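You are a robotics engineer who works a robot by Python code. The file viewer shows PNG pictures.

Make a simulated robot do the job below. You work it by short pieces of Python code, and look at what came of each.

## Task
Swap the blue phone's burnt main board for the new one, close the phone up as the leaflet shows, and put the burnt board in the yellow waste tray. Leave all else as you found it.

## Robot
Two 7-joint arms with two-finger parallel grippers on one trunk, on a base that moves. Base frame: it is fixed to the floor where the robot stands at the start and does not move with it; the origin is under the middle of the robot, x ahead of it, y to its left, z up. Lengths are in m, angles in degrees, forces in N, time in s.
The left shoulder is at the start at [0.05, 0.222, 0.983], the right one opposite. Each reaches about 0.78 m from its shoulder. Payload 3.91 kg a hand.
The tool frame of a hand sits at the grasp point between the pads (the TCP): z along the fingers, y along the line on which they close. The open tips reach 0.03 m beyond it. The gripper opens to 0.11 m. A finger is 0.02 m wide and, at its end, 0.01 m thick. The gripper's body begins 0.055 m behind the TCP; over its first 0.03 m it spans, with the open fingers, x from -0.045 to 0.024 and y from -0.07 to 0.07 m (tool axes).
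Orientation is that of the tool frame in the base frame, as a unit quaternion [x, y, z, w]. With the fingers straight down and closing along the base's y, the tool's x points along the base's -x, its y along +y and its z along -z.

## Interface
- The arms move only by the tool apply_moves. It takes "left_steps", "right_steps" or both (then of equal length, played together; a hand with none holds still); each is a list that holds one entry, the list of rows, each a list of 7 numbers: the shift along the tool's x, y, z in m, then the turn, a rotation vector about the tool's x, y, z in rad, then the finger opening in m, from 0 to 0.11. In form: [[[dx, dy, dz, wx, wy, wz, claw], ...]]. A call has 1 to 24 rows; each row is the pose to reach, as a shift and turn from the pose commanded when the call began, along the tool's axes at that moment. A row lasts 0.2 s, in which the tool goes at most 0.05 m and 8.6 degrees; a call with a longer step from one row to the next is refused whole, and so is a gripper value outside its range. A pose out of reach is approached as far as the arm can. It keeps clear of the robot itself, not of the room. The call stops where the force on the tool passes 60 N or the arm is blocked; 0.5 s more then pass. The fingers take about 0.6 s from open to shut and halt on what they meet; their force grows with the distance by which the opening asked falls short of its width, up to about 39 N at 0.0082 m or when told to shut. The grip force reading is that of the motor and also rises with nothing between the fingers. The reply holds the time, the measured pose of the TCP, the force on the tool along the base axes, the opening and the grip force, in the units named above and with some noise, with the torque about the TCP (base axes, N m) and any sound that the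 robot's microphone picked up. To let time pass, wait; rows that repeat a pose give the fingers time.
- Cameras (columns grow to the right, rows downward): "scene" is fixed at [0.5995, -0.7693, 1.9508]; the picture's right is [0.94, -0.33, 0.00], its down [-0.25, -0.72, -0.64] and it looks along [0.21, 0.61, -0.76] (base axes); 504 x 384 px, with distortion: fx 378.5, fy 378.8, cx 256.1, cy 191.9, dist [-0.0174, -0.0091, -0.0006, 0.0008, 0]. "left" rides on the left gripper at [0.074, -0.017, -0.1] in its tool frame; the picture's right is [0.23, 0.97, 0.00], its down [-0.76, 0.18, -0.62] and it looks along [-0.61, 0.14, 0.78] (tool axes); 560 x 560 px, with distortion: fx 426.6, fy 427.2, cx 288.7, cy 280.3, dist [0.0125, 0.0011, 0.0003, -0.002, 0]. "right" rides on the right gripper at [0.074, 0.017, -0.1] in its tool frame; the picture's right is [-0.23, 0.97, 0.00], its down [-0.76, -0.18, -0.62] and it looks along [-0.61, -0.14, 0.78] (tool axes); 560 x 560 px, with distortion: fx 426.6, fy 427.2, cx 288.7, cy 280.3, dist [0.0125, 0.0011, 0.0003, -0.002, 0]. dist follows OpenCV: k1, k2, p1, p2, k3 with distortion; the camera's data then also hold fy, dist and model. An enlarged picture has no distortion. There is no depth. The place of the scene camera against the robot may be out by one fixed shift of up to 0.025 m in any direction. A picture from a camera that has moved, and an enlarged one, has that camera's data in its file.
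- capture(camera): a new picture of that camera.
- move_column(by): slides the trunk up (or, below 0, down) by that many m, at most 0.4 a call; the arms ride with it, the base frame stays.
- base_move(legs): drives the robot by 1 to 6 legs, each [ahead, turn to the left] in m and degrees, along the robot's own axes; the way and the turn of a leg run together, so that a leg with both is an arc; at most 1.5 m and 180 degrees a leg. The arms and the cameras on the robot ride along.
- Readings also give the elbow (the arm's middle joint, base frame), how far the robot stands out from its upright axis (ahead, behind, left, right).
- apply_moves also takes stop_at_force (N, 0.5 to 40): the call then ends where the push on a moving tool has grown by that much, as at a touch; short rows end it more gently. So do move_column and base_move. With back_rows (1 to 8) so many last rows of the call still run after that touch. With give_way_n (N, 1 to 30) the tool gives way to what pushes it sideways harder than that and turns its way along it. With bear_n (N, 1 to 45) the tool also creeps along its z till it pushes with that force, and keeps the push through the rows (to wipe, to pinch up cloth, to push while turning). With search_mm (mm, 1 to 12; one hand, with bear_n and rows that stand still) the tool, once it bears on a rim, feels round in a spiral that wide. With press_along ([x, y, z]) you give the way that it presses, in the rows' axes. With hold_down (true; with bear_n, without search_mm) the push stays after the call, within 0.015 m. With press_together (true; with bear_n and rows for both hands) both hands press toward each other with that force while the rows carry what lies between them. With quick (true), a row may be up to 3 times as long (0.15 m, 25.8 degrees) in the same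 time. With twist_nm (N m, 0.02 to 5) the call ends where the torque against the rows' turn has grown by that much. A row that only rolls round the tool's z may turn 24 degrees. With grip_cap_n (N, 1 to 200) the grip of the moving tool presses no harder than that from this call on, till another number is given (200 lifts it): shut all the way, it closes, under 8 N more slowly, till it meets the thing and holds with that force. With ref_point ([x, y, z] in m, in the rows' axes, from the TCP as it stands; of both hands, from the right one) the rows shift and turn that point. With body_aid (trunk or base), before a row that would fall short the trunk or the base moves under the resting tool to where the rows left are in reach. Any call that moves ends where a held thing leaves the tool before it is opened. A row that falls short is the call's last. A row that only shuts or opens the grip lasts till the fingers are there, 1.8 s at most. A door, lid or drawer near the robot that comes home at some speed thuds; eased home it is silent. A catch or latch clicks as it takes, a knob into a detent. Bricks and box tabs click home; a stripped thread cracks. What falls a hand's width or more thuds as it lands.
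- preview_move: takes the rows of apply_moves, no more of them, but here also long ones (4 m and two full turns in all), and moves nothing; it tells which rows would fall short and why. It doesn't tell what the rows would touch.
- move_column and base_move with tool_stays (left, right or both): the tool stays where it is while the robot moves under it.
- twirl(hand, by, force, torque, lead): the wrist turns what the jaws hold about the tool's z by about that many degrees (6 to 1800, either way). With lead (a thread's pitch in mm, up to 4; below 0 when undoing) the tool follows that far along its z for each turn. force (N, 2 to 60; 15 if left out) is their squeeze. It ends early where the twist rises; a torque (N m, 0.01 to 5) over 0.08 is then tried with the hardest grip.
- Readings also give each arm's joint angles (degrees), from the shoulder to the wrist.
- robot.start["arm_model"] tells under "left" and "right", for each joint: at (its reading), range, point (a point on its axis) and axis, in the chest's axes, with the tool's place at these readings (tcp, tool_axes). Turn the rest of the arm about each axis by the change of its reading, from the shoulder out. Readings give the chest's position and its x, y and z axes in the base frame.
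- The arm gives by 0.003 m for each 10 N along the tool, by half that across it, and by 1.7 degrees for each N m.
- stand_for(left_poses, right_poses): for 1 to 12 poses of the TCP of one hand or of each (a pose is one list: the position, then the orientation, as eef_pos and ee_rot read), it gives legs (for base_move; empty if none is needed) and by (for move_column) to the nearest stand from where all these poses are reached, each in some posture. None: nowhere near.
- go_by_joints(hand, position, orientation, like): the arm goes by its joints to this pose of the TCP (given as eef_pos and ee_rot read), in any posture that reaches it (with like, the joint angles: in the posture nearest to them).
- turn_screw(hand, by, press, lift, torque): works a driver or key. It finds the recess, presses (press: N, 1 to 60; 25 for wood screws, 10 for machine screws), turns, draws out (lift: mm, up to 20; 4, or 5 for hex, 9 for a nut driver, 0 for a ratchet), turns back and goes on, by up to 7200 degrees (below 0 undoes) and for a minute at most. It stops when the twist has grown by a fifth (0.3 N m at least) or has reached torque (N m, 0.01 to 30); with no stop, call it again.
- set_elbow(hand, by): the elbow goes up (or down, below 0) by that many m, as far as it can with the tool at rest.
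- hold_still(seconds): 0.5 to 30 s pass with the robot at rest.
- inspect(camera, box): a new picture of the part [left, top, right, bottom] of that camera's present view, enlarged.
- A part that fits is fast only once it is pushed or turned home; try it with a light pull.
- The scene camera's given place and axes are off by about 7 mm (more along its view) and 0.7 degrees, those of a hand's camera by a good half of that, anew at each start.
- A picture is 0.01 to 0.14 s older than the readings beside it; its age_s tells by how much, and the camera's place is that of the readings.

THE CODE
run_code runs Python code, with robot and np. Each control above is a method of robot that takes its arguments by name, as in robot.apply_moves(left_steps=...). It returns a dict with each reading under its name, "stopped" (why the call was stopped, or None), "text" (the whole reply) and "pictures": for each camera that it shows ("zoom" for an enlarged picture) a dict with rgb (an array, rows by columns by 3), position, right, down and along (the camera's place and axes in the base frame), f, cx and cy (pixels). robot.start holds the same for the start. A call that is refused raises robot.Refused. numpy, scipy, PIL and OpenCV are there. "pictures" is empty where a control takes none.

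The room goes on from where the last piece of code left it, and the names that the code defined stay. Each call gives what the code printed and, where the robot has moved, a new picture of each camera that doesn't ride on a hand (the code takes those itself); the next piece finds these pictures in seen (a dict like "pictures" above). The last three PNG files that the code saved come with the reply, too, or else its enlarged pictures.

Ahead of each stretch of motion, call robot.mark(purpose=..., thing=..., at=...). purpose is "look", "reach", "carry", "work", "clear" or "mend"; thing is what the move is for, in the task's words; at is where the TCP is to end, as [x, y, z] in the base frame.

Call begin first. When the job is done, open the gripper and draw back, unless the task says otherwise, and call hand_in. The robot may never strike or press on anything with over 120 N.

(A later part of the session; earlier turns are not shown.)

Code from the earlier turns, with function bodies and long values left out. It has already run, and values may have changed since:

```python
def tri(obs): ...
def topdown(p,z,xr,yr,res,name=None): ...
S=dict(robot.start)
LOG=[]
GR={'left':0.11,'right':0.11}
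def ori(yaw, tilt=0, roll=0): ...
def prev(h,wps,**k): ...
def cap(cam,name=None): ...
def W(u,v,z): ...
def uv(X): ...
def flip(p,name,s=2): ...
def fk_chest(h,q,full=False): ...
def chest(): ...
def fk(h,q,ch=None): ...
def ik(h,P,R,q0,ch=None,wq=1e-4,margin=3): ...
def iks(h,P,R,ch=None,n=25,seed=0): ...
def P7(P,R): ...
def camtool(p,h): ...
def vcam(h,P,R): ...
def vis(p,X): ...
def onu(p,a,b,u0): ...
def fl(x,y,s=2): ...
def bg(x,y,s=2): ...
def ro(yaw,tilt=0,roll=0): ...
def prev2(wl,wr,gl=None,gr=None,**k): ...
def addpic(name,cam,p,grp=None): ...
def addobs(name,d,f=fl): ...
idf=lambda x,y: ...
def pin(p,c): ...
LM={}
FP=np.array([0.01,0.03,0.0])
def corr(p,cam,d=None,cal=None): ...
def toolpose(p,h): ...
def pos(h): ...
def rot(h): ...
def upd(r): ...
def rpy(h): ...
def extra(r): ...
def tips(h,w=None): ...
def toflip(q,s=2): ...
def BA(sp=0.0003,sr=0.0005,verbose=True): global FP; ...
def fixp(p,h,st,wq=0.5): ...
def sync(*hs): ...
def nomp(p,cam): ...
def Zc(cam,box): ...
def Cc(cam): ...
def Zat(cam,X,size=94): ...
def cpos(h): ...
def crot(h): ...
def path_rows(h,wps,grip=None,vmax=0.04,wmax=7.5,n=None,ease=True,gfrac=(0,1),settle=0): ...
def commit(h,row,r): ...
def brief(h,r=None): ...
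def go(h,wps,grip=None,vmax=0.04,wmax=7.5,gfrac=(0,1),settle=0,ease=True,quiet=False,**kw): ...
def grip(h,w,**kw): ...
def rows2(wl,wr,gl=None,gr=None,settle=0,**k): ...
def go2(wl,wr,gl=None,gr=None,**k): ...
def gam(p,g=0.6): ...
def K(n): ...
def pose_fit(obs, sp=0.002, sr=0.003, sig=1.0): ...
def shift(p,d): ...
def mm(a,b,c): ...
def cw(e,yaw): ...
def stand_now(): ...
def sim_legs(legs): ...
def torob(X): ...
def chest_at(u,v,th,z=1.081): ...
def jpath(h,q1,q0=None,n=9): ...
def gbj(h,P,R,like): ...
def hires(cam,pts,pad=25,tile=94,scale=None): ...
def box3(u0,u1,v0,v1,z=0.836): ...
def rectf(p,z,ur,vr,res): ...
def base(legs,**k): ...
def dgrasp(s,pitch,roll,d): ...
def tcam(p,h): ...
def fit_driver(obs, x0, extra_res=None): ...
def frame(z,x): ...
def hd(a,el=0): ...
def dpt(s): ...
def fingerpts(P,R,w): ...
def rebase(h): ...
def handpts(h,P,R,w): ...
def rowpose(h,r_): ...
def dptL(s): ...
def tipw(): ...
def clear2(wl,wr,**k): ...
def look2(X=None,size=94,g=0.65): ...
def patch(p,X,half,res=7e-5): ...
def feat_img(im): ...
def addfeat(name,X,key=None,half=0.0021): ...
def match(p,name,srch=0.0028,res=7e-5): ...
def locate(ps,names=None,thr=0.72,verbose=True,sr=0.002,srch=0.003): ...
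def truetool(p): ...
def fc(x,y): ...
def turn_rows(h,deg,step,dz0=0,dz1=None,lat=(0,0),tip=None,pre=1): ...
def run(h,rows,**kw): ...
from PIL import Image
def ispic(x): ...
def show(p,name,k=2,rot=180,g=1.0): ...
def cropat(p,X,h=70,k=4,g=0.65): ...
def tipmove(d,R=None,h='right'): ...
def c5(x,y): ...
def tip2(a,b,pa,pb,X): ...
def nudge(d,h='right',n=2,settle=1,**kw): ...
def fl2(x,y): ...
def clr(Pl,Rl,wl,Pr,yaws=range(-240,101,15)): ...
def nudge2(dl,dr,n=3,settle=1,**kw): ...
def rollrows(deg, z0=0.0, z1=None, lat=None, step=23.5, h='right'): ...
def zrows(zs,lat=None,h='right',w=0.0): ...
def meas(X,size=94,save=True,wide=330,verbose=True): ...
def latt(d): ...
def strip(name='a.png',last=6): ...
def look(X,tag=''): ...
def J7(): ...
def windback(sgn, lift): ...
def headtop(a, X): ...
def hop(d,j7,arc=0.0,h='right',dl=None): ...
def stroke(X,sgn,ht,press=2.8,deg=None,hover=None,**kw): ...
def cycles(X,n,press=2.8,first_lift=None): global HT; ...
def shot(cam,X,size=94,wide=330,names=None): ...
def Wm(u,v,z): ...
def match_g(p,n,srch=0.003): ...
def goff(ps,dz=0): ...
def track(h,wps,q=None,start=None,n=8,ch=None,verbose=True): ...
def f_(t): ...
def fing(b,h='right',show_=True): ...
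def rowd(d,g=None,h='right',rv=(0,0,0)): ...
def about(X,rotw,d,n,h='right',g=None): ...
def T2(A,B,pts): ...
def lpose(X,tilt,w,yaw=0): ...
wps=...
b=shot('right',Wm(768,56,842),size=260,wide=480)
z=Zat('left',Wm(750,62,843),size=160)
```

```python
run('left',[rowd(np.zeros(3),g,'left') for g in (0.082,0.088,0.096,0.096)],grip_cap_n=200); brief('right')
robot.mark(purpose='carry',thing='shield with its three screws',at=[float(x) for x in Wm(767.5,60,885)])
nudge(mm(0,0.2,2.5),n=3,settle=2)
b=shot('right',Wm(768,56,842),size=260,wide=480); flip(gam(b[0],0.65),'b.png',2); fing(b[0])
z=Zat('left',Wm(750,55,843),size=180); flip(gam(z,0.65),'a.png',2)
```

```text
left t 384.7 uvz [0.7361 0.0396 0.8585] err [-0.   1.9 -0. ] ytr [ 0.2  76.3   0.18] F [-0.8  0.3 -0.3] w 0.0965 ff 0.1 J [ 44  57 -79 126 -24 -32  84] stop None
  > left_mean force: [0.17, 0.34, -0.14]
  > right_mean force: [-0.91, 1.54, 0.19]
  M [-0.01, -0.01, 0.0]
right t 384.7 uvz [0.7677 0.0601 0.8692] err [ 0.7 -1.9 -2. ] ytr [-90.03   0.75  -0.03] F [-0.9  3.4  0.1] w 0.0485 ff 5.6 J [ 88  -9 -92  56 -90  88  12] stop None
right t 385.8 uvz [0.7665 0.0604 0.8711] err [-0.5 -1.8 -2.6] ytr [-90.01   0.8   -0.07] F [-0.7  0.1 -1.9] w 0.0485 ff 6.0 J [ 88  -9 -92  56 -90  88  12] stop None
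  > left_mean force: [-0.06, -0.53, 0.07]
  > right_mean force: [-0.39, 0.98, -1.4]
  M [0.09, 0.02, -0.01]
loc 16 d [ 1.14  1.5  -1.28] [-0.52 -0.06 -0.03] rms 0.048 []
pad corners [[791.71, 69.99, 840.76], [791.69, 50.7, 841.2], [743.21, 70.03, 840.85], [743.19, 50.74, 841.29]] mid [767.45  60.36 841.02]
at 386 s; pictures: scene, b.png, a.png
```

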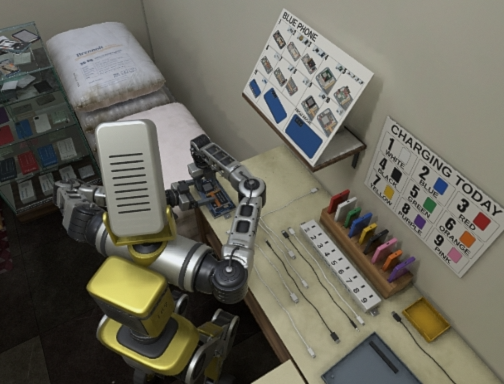

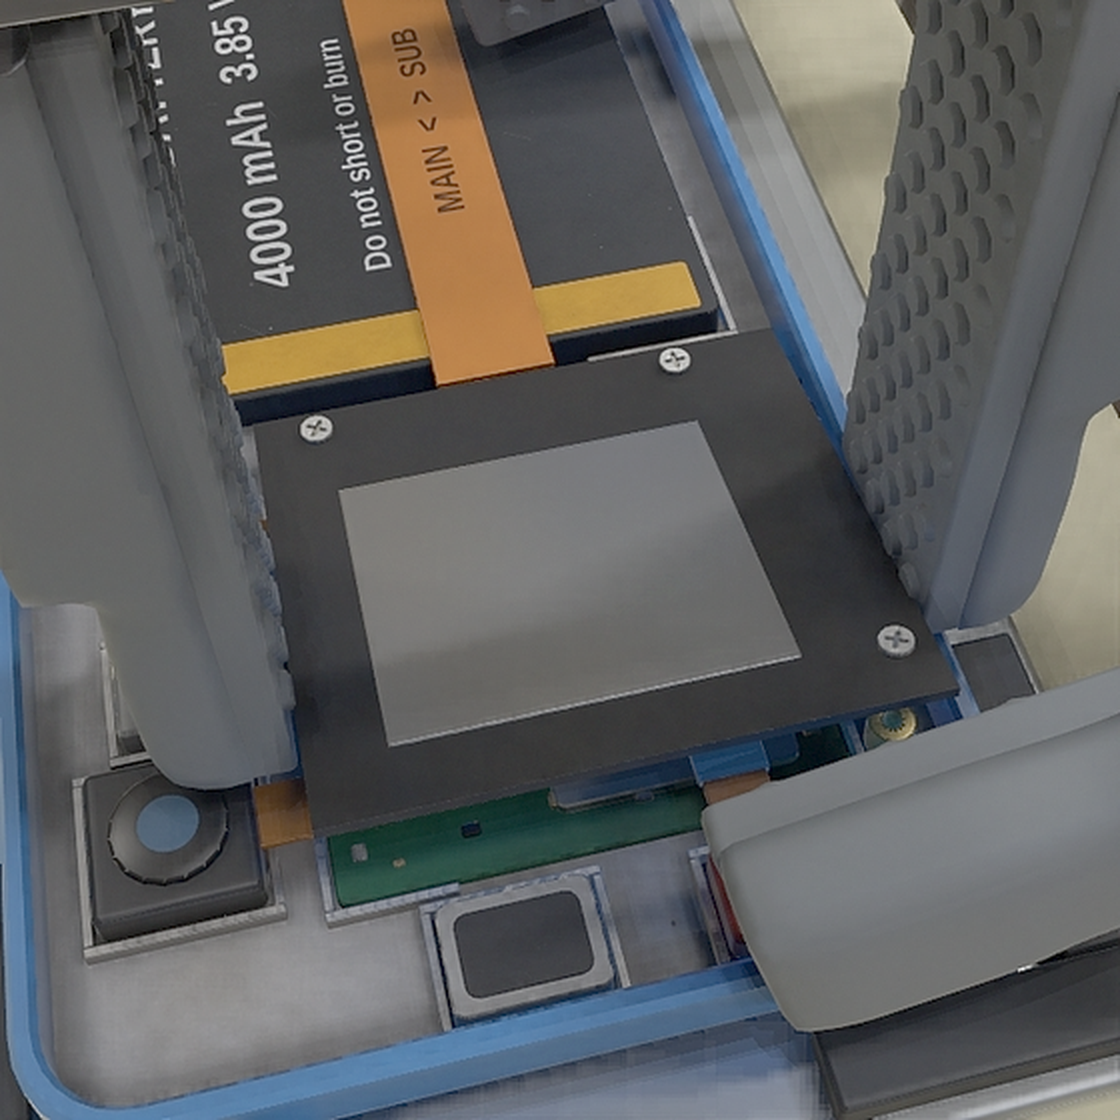

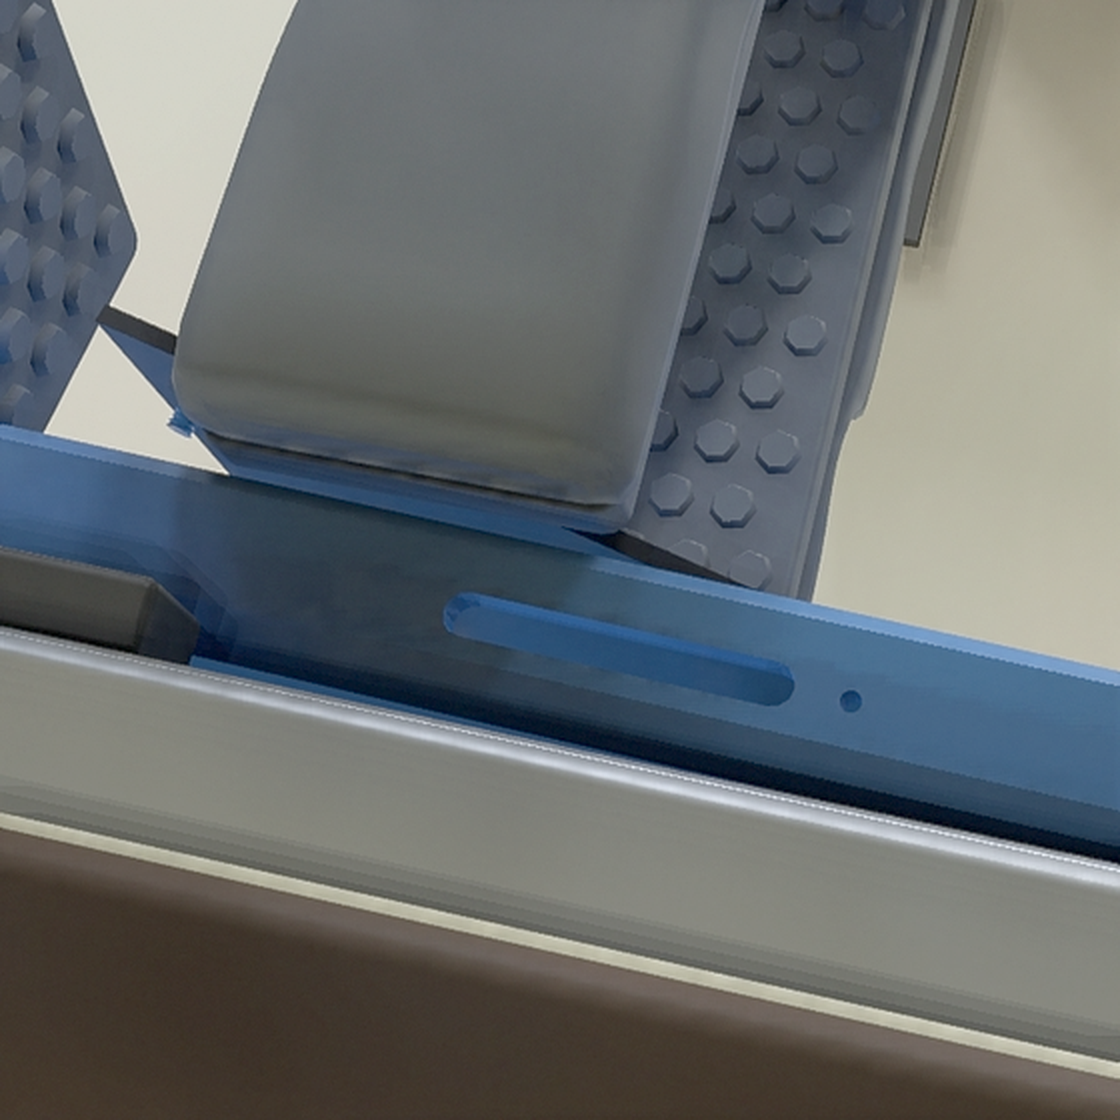

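```python
ims=[]
for nm in ('scr2','scr3'):
    X=LM[nm]+mm(0,0,1.2)
    q=shot('right',X,size=60,wide=480)
    ims.append(cropat(q[0],X,h=70,k=4))
    print(nm,uv(LM[nm])*1000)
    globals()['q_'+nm]=q[0]
Image.fromarray(np.hstack(ims)).save('a.png')
r=robot.hold_still(seconds=0.5) if False else None
```

```text
loc 8 d [ 1.12  1.14 -0.44] [-0.27 -0.05 -0.04] rms 0.053 []
scr2 [753.6381  35.6991 837.5392]
loc 8 d [ 1.14  1.13 -0.4 ] [-0.26 -0.05 -0.05] rms 0.048 []
scr3 [786.7305  35.8931 837.4905]
at 386 s; pictures: a.png
```

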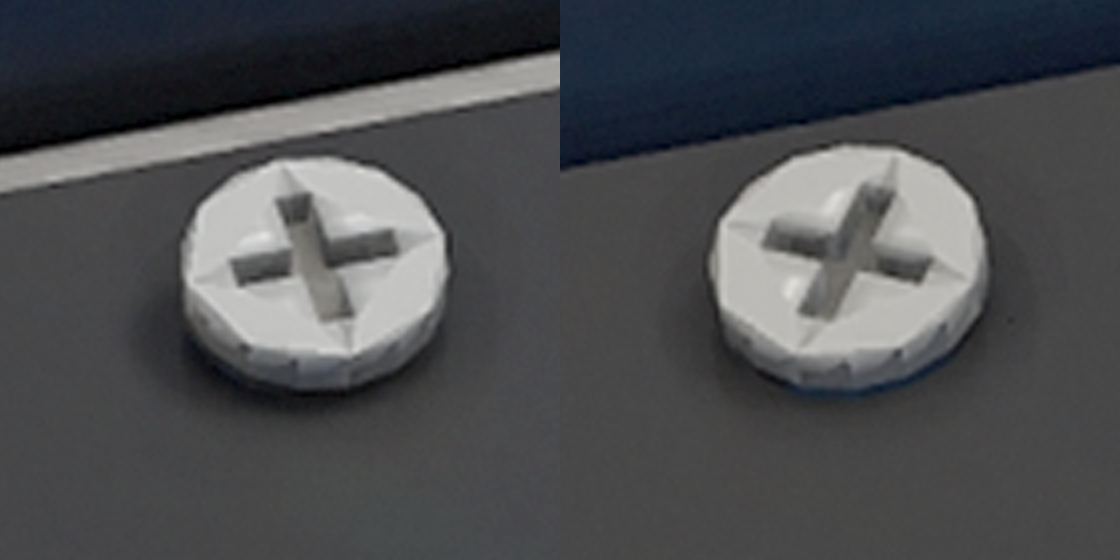

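```python
robot.mark(purpose='work',thing='phone rim, held down for lifting the shield',at=[float(x) for x in pos('left')+mm(0,0,-4.5)])
P,R=pos('left'),rot('left'); print('left corner',(uv(P+R.apply([FP[0],S['left_grip_width']/2,FP[1]]))*1000).round(1))
N=6; rl=[rowd(mm(0,0,-6.0)*i/N,0.096,'left') for i in range(1,N+1)]; rr=[rowd(np.zeros(3),0.0434,'right')]*N
r=upd(robot.apply_moves(left_steps=[rl],right_steps=[rr],stop_at_force=3)); commit('left',rl[-1],r); GR['right']=0.0434; brief('left'); brief('right'); extra(r)
P,R=pos('left'),rot('left'); print('left corner',(uv(P+R.apply([FP[0],S['left_grip_width']/2,FP[1]]))*1000).round(1))
b=shot('right',Wm(768,56,842),size=260,wide=480); flip(gam(b[0],0.65),'b.png',2); fing(b[0])
z=Zat('left',Wm(750,55,843),size=220); flip(gam(z,0.65),'a.png',2)
```

```text
left corner [762.4  87.9 842.3]
  CMD reset left
left t 387.7 uvz [0.735  0.0354 0.8546] err [0. 0. 0.] ytr [ 0.21 76.37  0.36] F [-0.2 -0.8 -0.2] w 0.0965 ff 0.1 J [ 43  57 -79 126 -25 -32  84] stop stopped in row 6 (right hand): the force on the tool changed by as much as was asked; the commanded pose now lies on the row's line, as far along as the tool got
right t 387.7 uvz [0.7673 0.0601 0.8703] err [ 0.3 -2.1 -3.4] ytr [-90.03   0.62  -0.14] F [ 0.5  0.  -2. ] w 0.0478 ff 20.9 J [ 88  -9 -92  56 -90  88  12] stop stopped in row 6 (right hand): the force on the tool changed by as much as was asked; the commanded pose now lies on the row's line, as far along as the tool got
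  > stopped in row 6 (right hand): the force on the tool changed by as much as was asked; the commanded pose now lies on the row's line, as far along as the tool got
left corner [761.2  83.8 838.6]
loc 16 d [0.31 0.55 0.02] [-0.    0.    0.02] rms 0.042 []
pad corners [[791.45, 69.94, 840.63], [791.45, 50.65, 840.84], [743.65, 69.95, 840.75], [743.65, 50.66, 840.96]] mid [767.55  60.3  840.8 ]
at 388 s; pictures: scene, b.png, a.png
```

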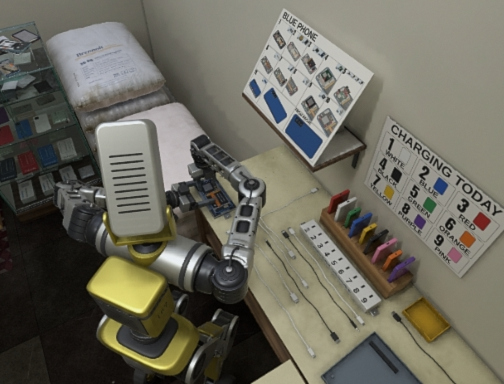

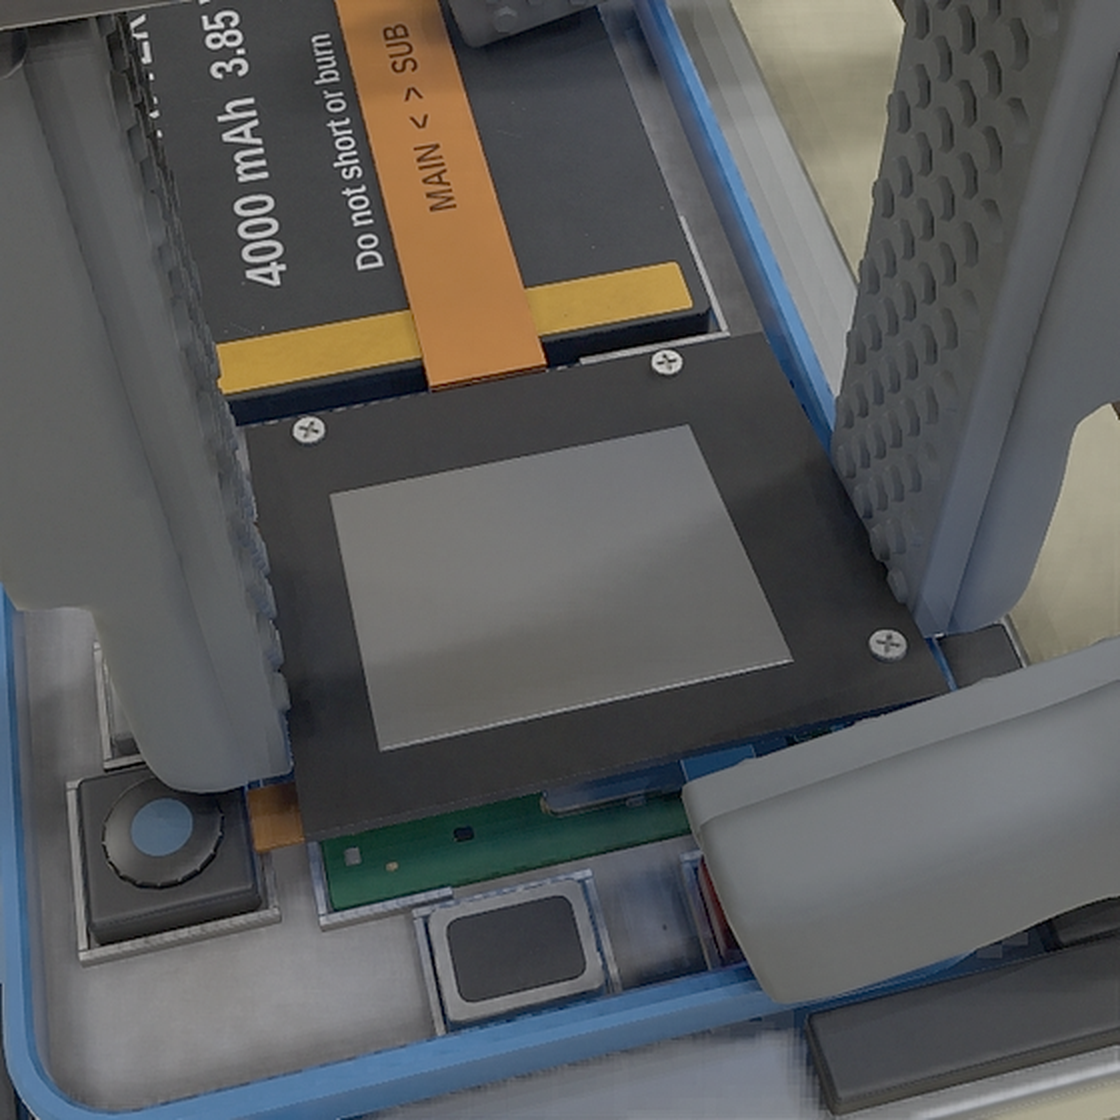

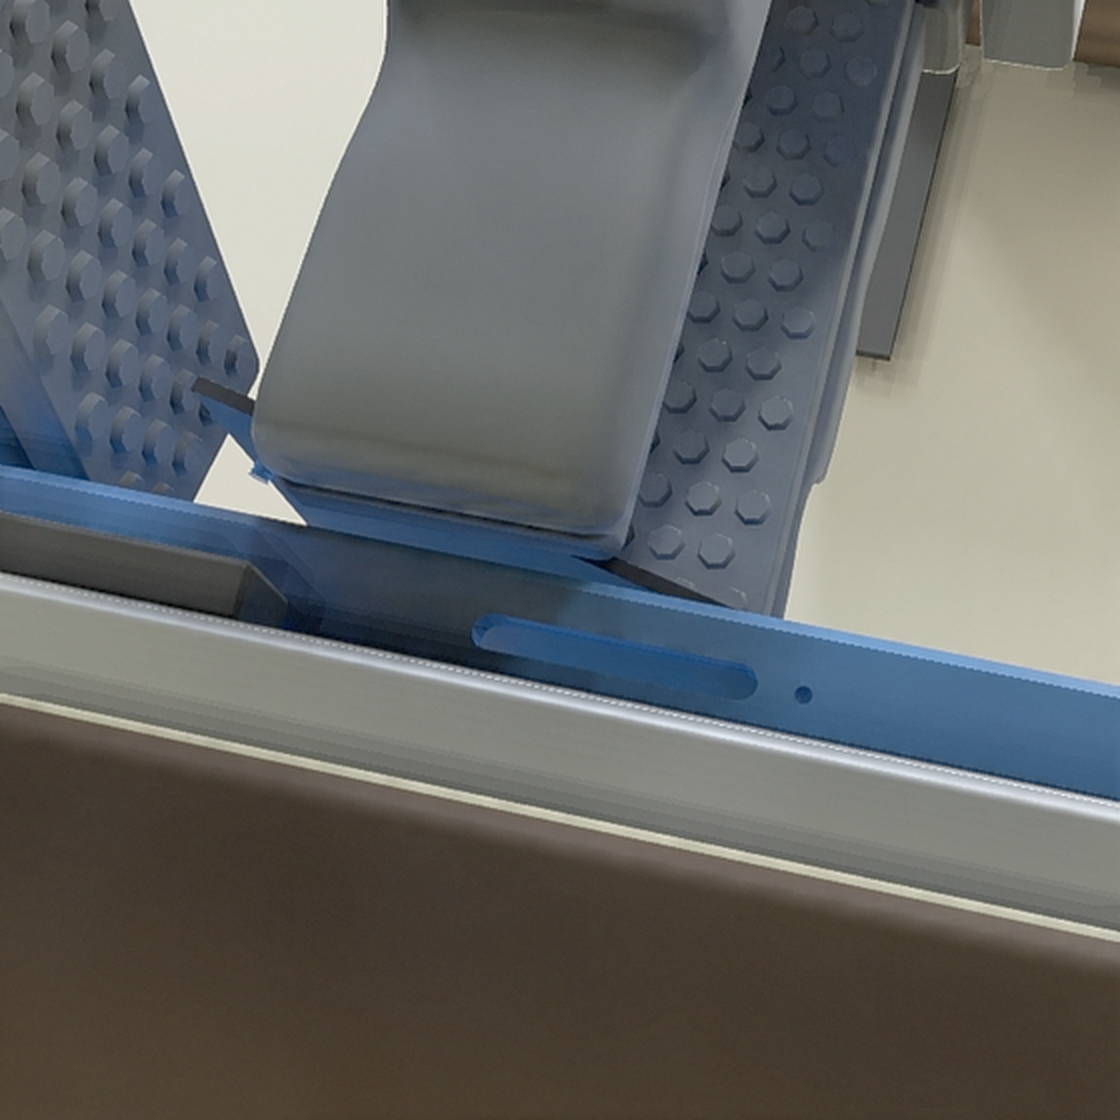

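```python
GR['left']=0.096
nudge(mm(0,4,0.2),'left',n=2,settle=0)
nudge(mm(0,0,-2.5),'left',n=4,settle=1,stop_at_force=2.5)
P,R=pos('left'),rot('left'); print('left corner',(uv(P+R.apply([FP[0],S['left_grip_width']/2,FP[1]]))*1000).round(1)); brief('right')
robot.mark(purpose='carry',thing='shield with its three screws',at=[float(x) for x in Wm(767.5,60,885)])
nudge(mm(0,0.1,1.5),n=2,settle=2); brief('left')
b=shot('right',Wm(768,56,842),size=260,wide=480); flip(gam(b[0],0.65),'b.png',2); fing(b[0])
ims=[]
for nm in ('scr2','scr3'):
    X=LM[nm]+mm(0,0,1.2); q=shot('right',X,size=60,wide=480); ims.append(cropat(q[0],X,h=140,k=2))
Image.fromarray(np.hstack(ims)).save('a.png')
```

```text
left t 388.4 uvz [0.7353 0.0396 0.8543] err [ 0.4  0.2 -0.5] ytr [ 0.09 76.1  -0.21] F [-0.2 -2.7  0.4] w 0.0959 ff 0.0 J [ 44  58 -79 125 -24 -31  84] stop None
  M [-0.02, -0.02, -0.08]
  CMD reset left
left t 389.4 uvz [0.7354 0.0395 0.8542] err [0. 0. 0.] ytr [ 0.   76.13 -0.23] F [-1.1 -1.9  1.4] w 0.0959 ff 0.1 J [ 44  58 -79 125 -24 -31  84] stop stopped in row 3 (left hand): the force on the tool changed by as much as was asked; the commanded pose now lies on the row's line, as far along as the tool got
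  > stopped in row 3 (left hand): the force on the tool changed by as much as was asked; the commanded pose now lies on the row's line, as far along as the tool got
  M [0.02, 0.05, 0.01]
left corner [761.8  87.4 837.6]
right t 389.4 uvz [0.7672 0.0604 0.8701] err [ 0.2 -1.8 -3.6] ytr [-90.06   0.44  -0.14] F [ 0.2  0.7 -0.8] w 0.0478 ff 21.2 J [ 88  -9 -92  56 -90  88  12] stop stopped in row 3 (left hand): the force on the tool changed by as much as was asked; the commanded pose now lies on the row's line, as far along as the tool got
right t 390.4 uvz [0.7672 0.0604 0.8705] err [ 0.2 -1.9 -4.7] ytr [-90.05   0.42  -0.2 ] F [ 0.5  0.1 -2.2] w 0.0478 ff 21.5 J [ 88  -9 -92  56 -90  88  12] stop None
  > left_mean force: [-0.57, -2.87, 0.66]
  > right_mean force: [-0.15, 0.37, -2.44]
  M [0.07, 0.08, 0.01]
left t 390.4 uvz [0.7354 0.0395 0.8542] err [0. 0. 0.] ytr [ 0.01 76.12 -0.25] F [-1.  -3.1  0.8] w 0.0959 ff 0.1 J [ 44  58 -79 125 -24 -31  84] stop None
loc 16 d [-0.07 -0.79 -0.17] [0.2  0.05 0.3 ] rms 0.044 []
pad corners [[791.24, 69.51, 840.4], [791.33, 50.22, 840.47], [743.44, 69.31, 840.57], [743.53, 50.02, 840.64]] mid [767.39  59.77 840.52]
loc 8 d [-0.03 -0.76 -0.21] [0.17 0.04 0.31] rms 0.037 []
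loc 8 d [-0.04 -0.71 -0.28] [0.15 0.04 0.32] rms 0.034 []
at 391 s; pictures: scene, b.png, a.png
```

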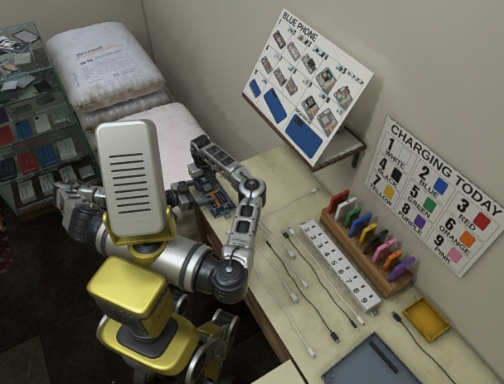

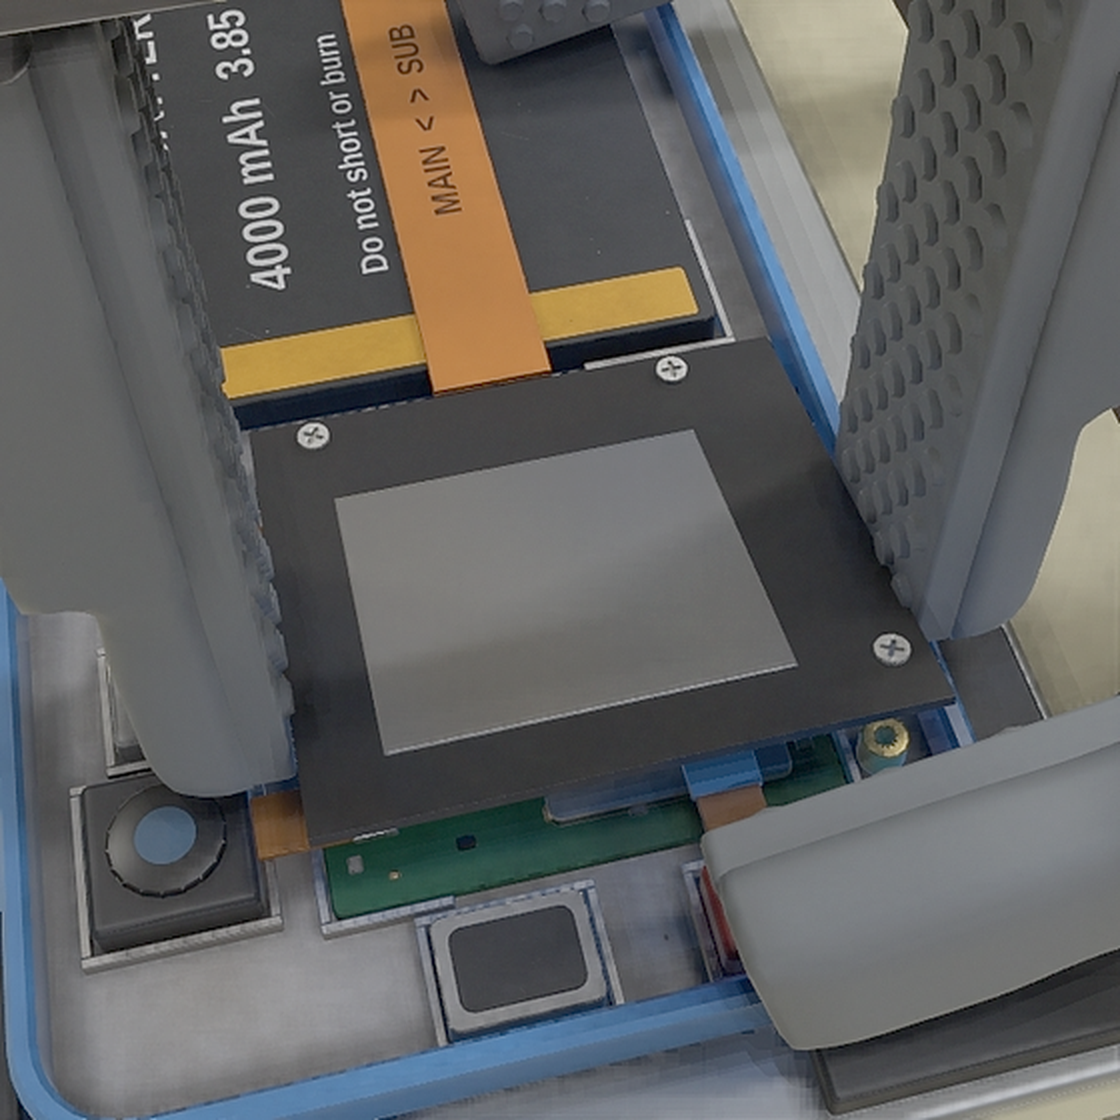

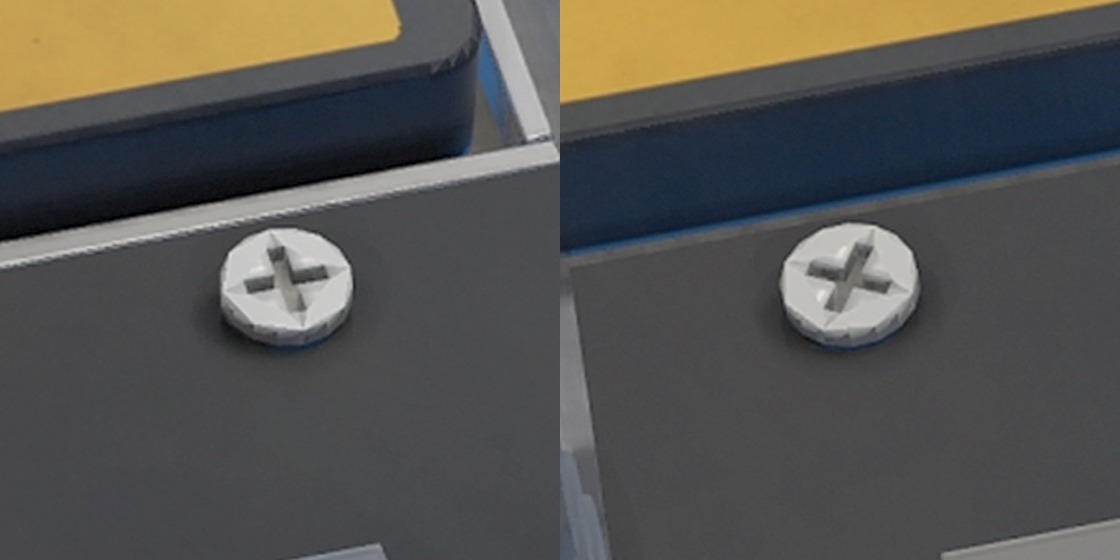

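```python
def fm(h='right',n=30):
    Fs=[];Ms=[]
    for i in range(n):
        r=robot.capture(camera=h)
        if h+'_force' not in r: print(r.keys()); break
        Fs.append(uv(r[h+'_force'])); Ms.append(uv(r[h+'_moment']))
    Fs=np.array(Fs);Ms=np.array(Ms); print('F',Fs.mean(0).round(2),Fs.std(0).round(2),'M',Ms.mean(0).round(3),Ms.std(0).round(3),'t',r.get('time_s')); return Fs,Ms
o=fm(n=12)
print([ (i,l) for i,l in enumerate(LOG) if 'pop' in str(l)][-6:] if isinstance(LOG,list) and len(str(LOG[-1]))<3000 else type(LOG))
```

```text
dict_keys(['stopped', 'text', 'taken', 'pictures'])
code195:7: RuntimeWarning: Mean of empty slice.
  Fs=np.array(Fs);Ms=np.array(Ms); print('F',Fs.mean(0).round(2),Fs.std(0).round(2),'M',Ms.mean(0).round(3),Ms.std(0).round(3),'t',r.get('time_s')); return Fs,Ms
numpy/_core/_methods.py:144: RuntimeWarning: invalid value encountered in scalar divide
  ret = ret.dtype.type(ret / rcount)
numpy/_core/_methods.py:222: RuntimeWarning: Degrees of freedom <= 0 for slice
  ret = _var(a, axis=axis, dtype=dtype, out=out, ddof=ddof,
numpy/_core/_methods.py:180: RuntimeWarning: invalid value encountered in divide
  arrmean = um.true_divide(arrmean, div, out=arrmean,
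numpy/_core/_methods.py:214: RuntimeWarning: invalid value encountered in scalar divide
  ret = ret.dtype.type(ret / rcount)
F nan nan M nan nan t None
[(14, {'stopped': None, 'text': "time_s: 29.2\nleft_eef_pos: [0.5784, 0.3373, 0.9609]\nleft_ee_rot: [0.428, 0.887, -0.075, 0.158]\nleft_force: [0.2, -0.4, 0.2]\nleft_moment: [-0.02, -0.02, -0.02]\nleft_grip_width: 0.11\nleft_finger_force: 0.0\nleft_joint angles: [-32.2, 101.6, 36.7, 109.0, 117.7, -80.1, -59.7]\nleft_elbow: [0.2529, 0.3336, 1.1326]\nright_eef_pos: [0.763, 0.1515, 0.8648]\nright_ee_rot: [0.635, 0.773, -0.001, 0.003]\nright_force: [-4.0, 0.9, 1.3]\nright_moment: [-0.02, -0.01, -1.03]\nright_grip_width: 0.0779\nright_finger_force: 30.8\nright_joint angles: [111.0, -10.2, -123.8, 73.9, -56.3, 63.4, 0.4]\nright_elbow: [0.7992, -0.1079, 1.1737]\nright joints allow a turn about the tool's z of: [130.0, -170.0]\ntrunk travel left (down, up): [-0.323, 0.16]\nrobot x, y, heading: [0.444, -0.1513, 32.1]\nstands out: [0.499, 0.293, 0.576, 0.293]\nchest position: [0.442, -0.1503, 1.0806]\nchest axes: [[0.8451, 0.5346, 0.0004], [-0.5346, 0.8451, -0.0001], [-0.0004, -0.0001, 1.0]]\nheard: pop", 'time_s': 29.2, 'left_eef_pos': [0.5784, 0.3373, 0.9609], 'left_ee_rot': [0.428, 0.887, -0.075, 0.158], 'left_force': [0.2, -0.4, 0.2], 'left_moment': [-0.02, -0.02, -0.02], 'left_grip_width': 0.11, 'left_finger_force': 0.0, 'left_joint angles': [-32.2, 101.6, 36.7, 109.0, 117.7, -80.1, -59.7], 'left_elbow': [0.2529, 0.3336, 1.1326], 'right_eef_pos': [0.763, 0.1515, 0.8648], 'right_ee_rot': [0.635, 0.773, -0.001, 0.003], 'right_force': [-4.0, 0.9, 1.3], 'right_moment': [-0.02, -0.01, -1.03], 'right_grip_width': 0.0779, 'right_finger_force': 30.8, 'right_joint angles': [111.0, -10.2, -123.8, 73.9, -56.3, 63.4, 0.4], 'right_elbow':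 [0.7992, -0.1079, 1.1737], "right joints allow a turn about the tool's z of": [130.0, -170.0], 'trunk travel left (down, up)': [-0.323, 0.16], 'robot x, y, heading': [0.444, -0.1513, 32.1], 'stands out': [0.499, 0.293, 0.576, 0.293], 'chest position': [0.442, -0.1503, 1.0806], 'chest axes': [[0.8451, 0.5346, 0.0004], [-0.5346, 0.8451, -0.0001], [-0.0004, -0.0001, 1.0]], 'heard': 'pop'}), (88, {'stopped': None, 'text': "time_s: 255.9\nleft_eef_pos: [0.6128, 0.2122, 0.9018]\nleft_ee_rot: [0.16, 0.932, -0.054, 0.321]\nleft_force: [0.5, 0.2, 0.0]\nleft_moment: [-0.03, -0.03, 0.04]\nleft_grip_width: 0.1077\nleft_finger_force: 0.1\nleft_joint angles: [49.9, 71.4, -51.3, 122.2, 94.1, -60.9, -23.5]\nleft_elbow: [0.2168, 0.2254, 1.0206]\nright_eef_pos: [0.7662, 0.1776, 0.8975]\nright_ee_rot: [0.743, -0.669, -0.001, -0.003]\nright_force: [-0.8, -0.7, 6.0]\nright_moment: [-0.05, -0.05, -0.01]\nright_grip_width: 0.0091\nright_finger_force: 38.5\nright_joint angles: [91.6, -1.7, -91.7, 64.9, -88.0, 89.0, -162.4]\nright_elbow: [0.8625, -0.0967, 1.09]\nright joints allow a turn about the tool's z of: [330.0, -10.0]\ntrunk travel left (down, up): [-0.325, 0.157]\nrobot x, y, heading: [0.4845, -0.217, 46.9]\nstands out: [0.538, 0.293, 0.569, 0.293]\nchest position: [0.4843, -0.2188, 1.0834]\nchest axes: [[0.681, 0.7323, 0.0005], [-0.7323, 0.681, 0.0], [-0.0004, -0.0004, 1.0]]\nheard: pop", 'time_s': 255.9, 'left_eef_pos': [0.6128, 0.2122, 0.9018], 'left_ee_rot': [0.16, 0.932, -0.054, 0.321], 'left_force': [0.5, 0.2, 0.0], 'left_moment': [-0.03, -0.03, 0.04], 'left_grip_width': 0.1077, 'left_finger_force': 0.1, 'left_joint angles': [49.9, 71.4, -51.3, 122.2, 94.1, -60.9, -23.5], 'left_elbow': [0.2168, 0.2254, 1.0206], 'right_eef_pos': [0.7662, 0.1776, 0.8975], 'right_ee_rot': [0.743, -0.669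, -0.001, -0.003], 'right_force': [-0.8, -0.7, 6.0], 'right_moment': [-0.05, -0.05, -0.01], 'right_grip_width': 0.0091, 'right_finger_force': 38.5, 'right_joint angles': [91.6, -1.7, -91.7, 64.9, -88.0, 89.0, -162.4], 'right_elbow': [0.8625, -0.0967, 1.09], "right joints allow a turn about the tool's z of": [330.0, -10.0], 'trunk travel left (down, up)': [-0.325, 0.157], 'robot x, y, heading': [0.4845, -0.217, 46.9], 'stands out': [0.538, 0.293, 0.569, 0.293], 'chest position': [0.4843, -0.2188, 1.0834], 'chest axes': [[0.681, 0.7323, 0.0005], [-0.7323, 0.681, 0.0], [-0.0004, -0.0004, 1.0]], 'heard': 'pop'})]
at 391 s; pictures: none, as the robot has not moved
```

```python
nudge(mm(0,1.1,0.8),n=2,settle=3); brief('left')
def peek():
    global b
    b=shot('right',Wm(768,56,842),size=260,wide=480); flip(gam(b[0],0.65),'b.png',2); fing(b[0])
    ims=[]
    for nm in ('scr2','scr3'):
        X=LM[nm]+mm(0,0,1.2); q=shot('right',X,size=60,wide=480); ims.append(cropat(q[0],X,h=140,k=2))
    Image.fromarray(np.hstack(ims)).save('a.png')
peek()
```

```text
right t 391.6 uvz [0.7671 0.063  0.8738] err [ 0.1 -0.4 -2.2] ytr [-90.02   0.42  -0.07] F [ 0.2  0.2 -0.5] w 0.0478 ff 21.5 J [ 89  -9 -92  55 -90  88  11] stop None
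  > left_mean force: [-0.53, -2.46, 1.0]
  > right_mean force: [-0.09, -1.85, -2.39]
  M [-0.03, 0.01, -0.05]
left t 391.6 uvz [0.7357 0.0396 0.8544] err [0.3 0.  0.2] ytr [-0.13 76.15 -0.2 ] F [-0.5 -2.8  1.1] w 0.0959 ff 0.1 J [ 44  58 -79 125 -24 -31  85] stop None
loc 16 d [ 0.19 -0.73  0.08] [ 0.    0.01 -0.01] rms 0.04 []
pad corners [[791.13, 71.66, 844.24], [791.12, 52.37, 844.38], [743.33, 71.68, 844.31], [743.32, 52.39, 844.45]] mid [767.23  62.02 844.34]
loc 8 d [ 0.17 -0.74  0.09] [ 0.    0.   -0.01] rms 0.024 []
loc 8 d [ 0.2  -0.75  0.14] [ 0.01  0.01 -0.02] rms 0.026 []
at 392 s; pictures: scene, b.png, a.png
```

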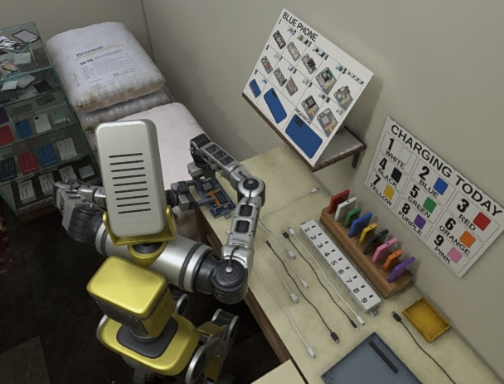

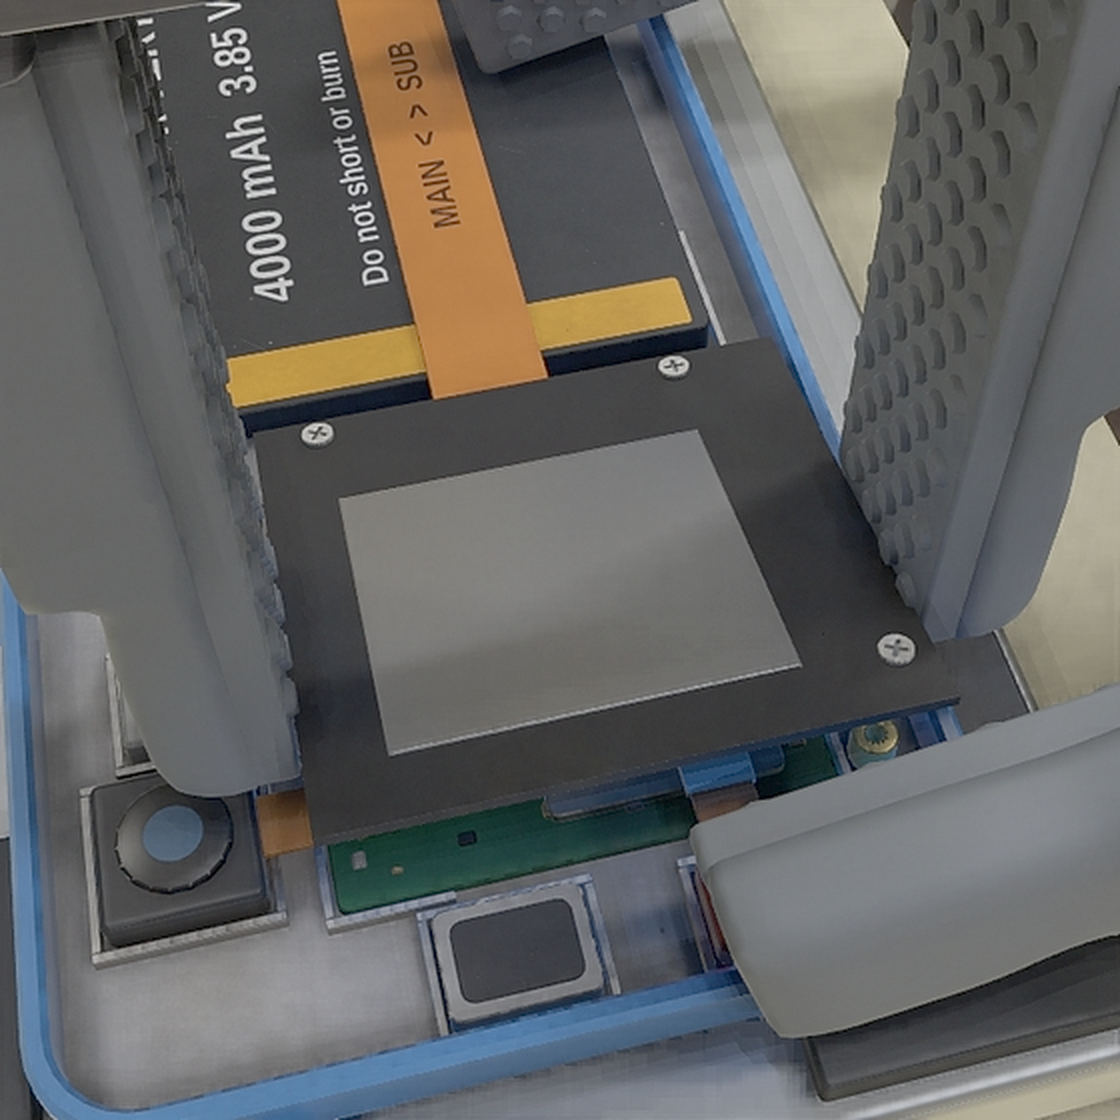

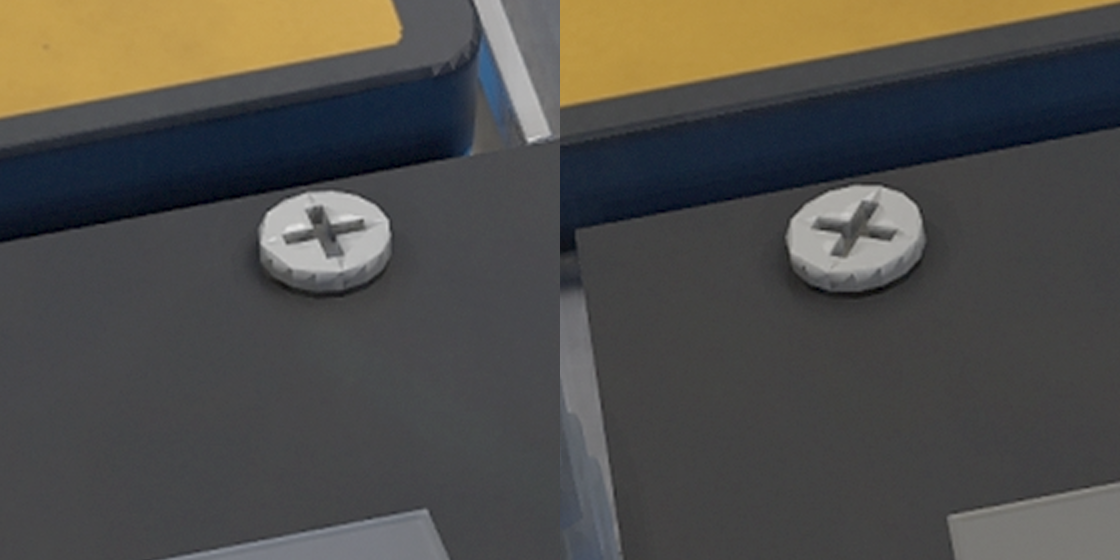

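```python
rebase('right'); rebase('left')
pl=pos('left'); pr=pos('right')
OBS=(W(0.685,0.075,0.905),ro(-10,22))
wl=[(pl+mm(-3,-1,10),None,0.012),(pl+mm(-45,0,30),ro(0,66)),(W(0.665,0.06,0.90),ro(-5,45)),OBS]
wr=[(pr+mm(0,0,8),None,0.008),(pr+mm(3,-6,32),ro(-90,6),0.012),(W(0.80,0.01,0.935),ro(-90,11.5),0.015),(W(0.82,-0.03,0.945),ro(-90,11.5),0.02)]
clear2(wl,wr); prev2(wl,wr)
```

```text
[(0.014, 0.791), (0.015, 0.813), (0.028, 0.838), (0.047, 0.858), (0.06, 0.87), (0.064, 0.872), (0.064, 0.872), (0.065, 0.873), (0.069, 0.873), (0.073, 0.873)]
10 every row is in reach
at 392 s; pictures: scene
```

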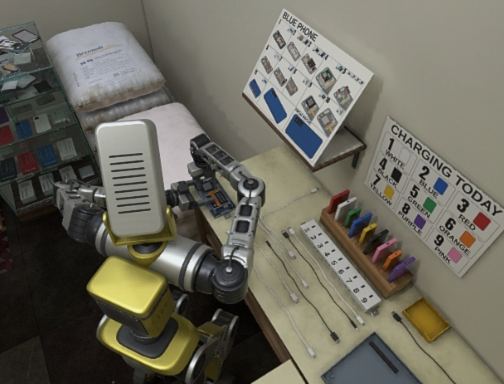

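```python
robot.mark(purpose='carry',thing='shield with its three screws',at=[float(x) for x in W(0.82,-0.03,0.945)])
go2(wl,wr,gl=0.11,gr=None,settle=1,gfrac=(0.3,0.8))
XB=Wm(775,58,835)
a=shot('left',XB,size=200,wide=400); flip(gam(a[0],0.65),'a.png',2)
c=Cc('right'); flip(gam(c,0.65),'b.png',2)
```

```text
left t 394.2 uvz [0.6848 0.0765 0.9048] err [-0.2  1.5 -0.2] ytr [-9.98 21.66  0.11] F [0.9 0.1 0.4] w 0.1083 ff 0.0 J [ 92  56 -93 120  84 -68  20] stop None
right t 394.2 uvz [ 0.8213 -0.031   0.944 ] err [ 1.3 -1.  -1. ] ytr [-89.93  11.57   0.11] F [-0.1 -0.7 -0.1] w 0.0478 ff 20.8 J [ 98   6 -93  70 -80 102  11] stop None
loc 23 d [ 0.41 -1.49  1.68] [-0.    0.12  0.02] rms 0.054 []
at 394 s; pictures: scene, a.png, b.png
```

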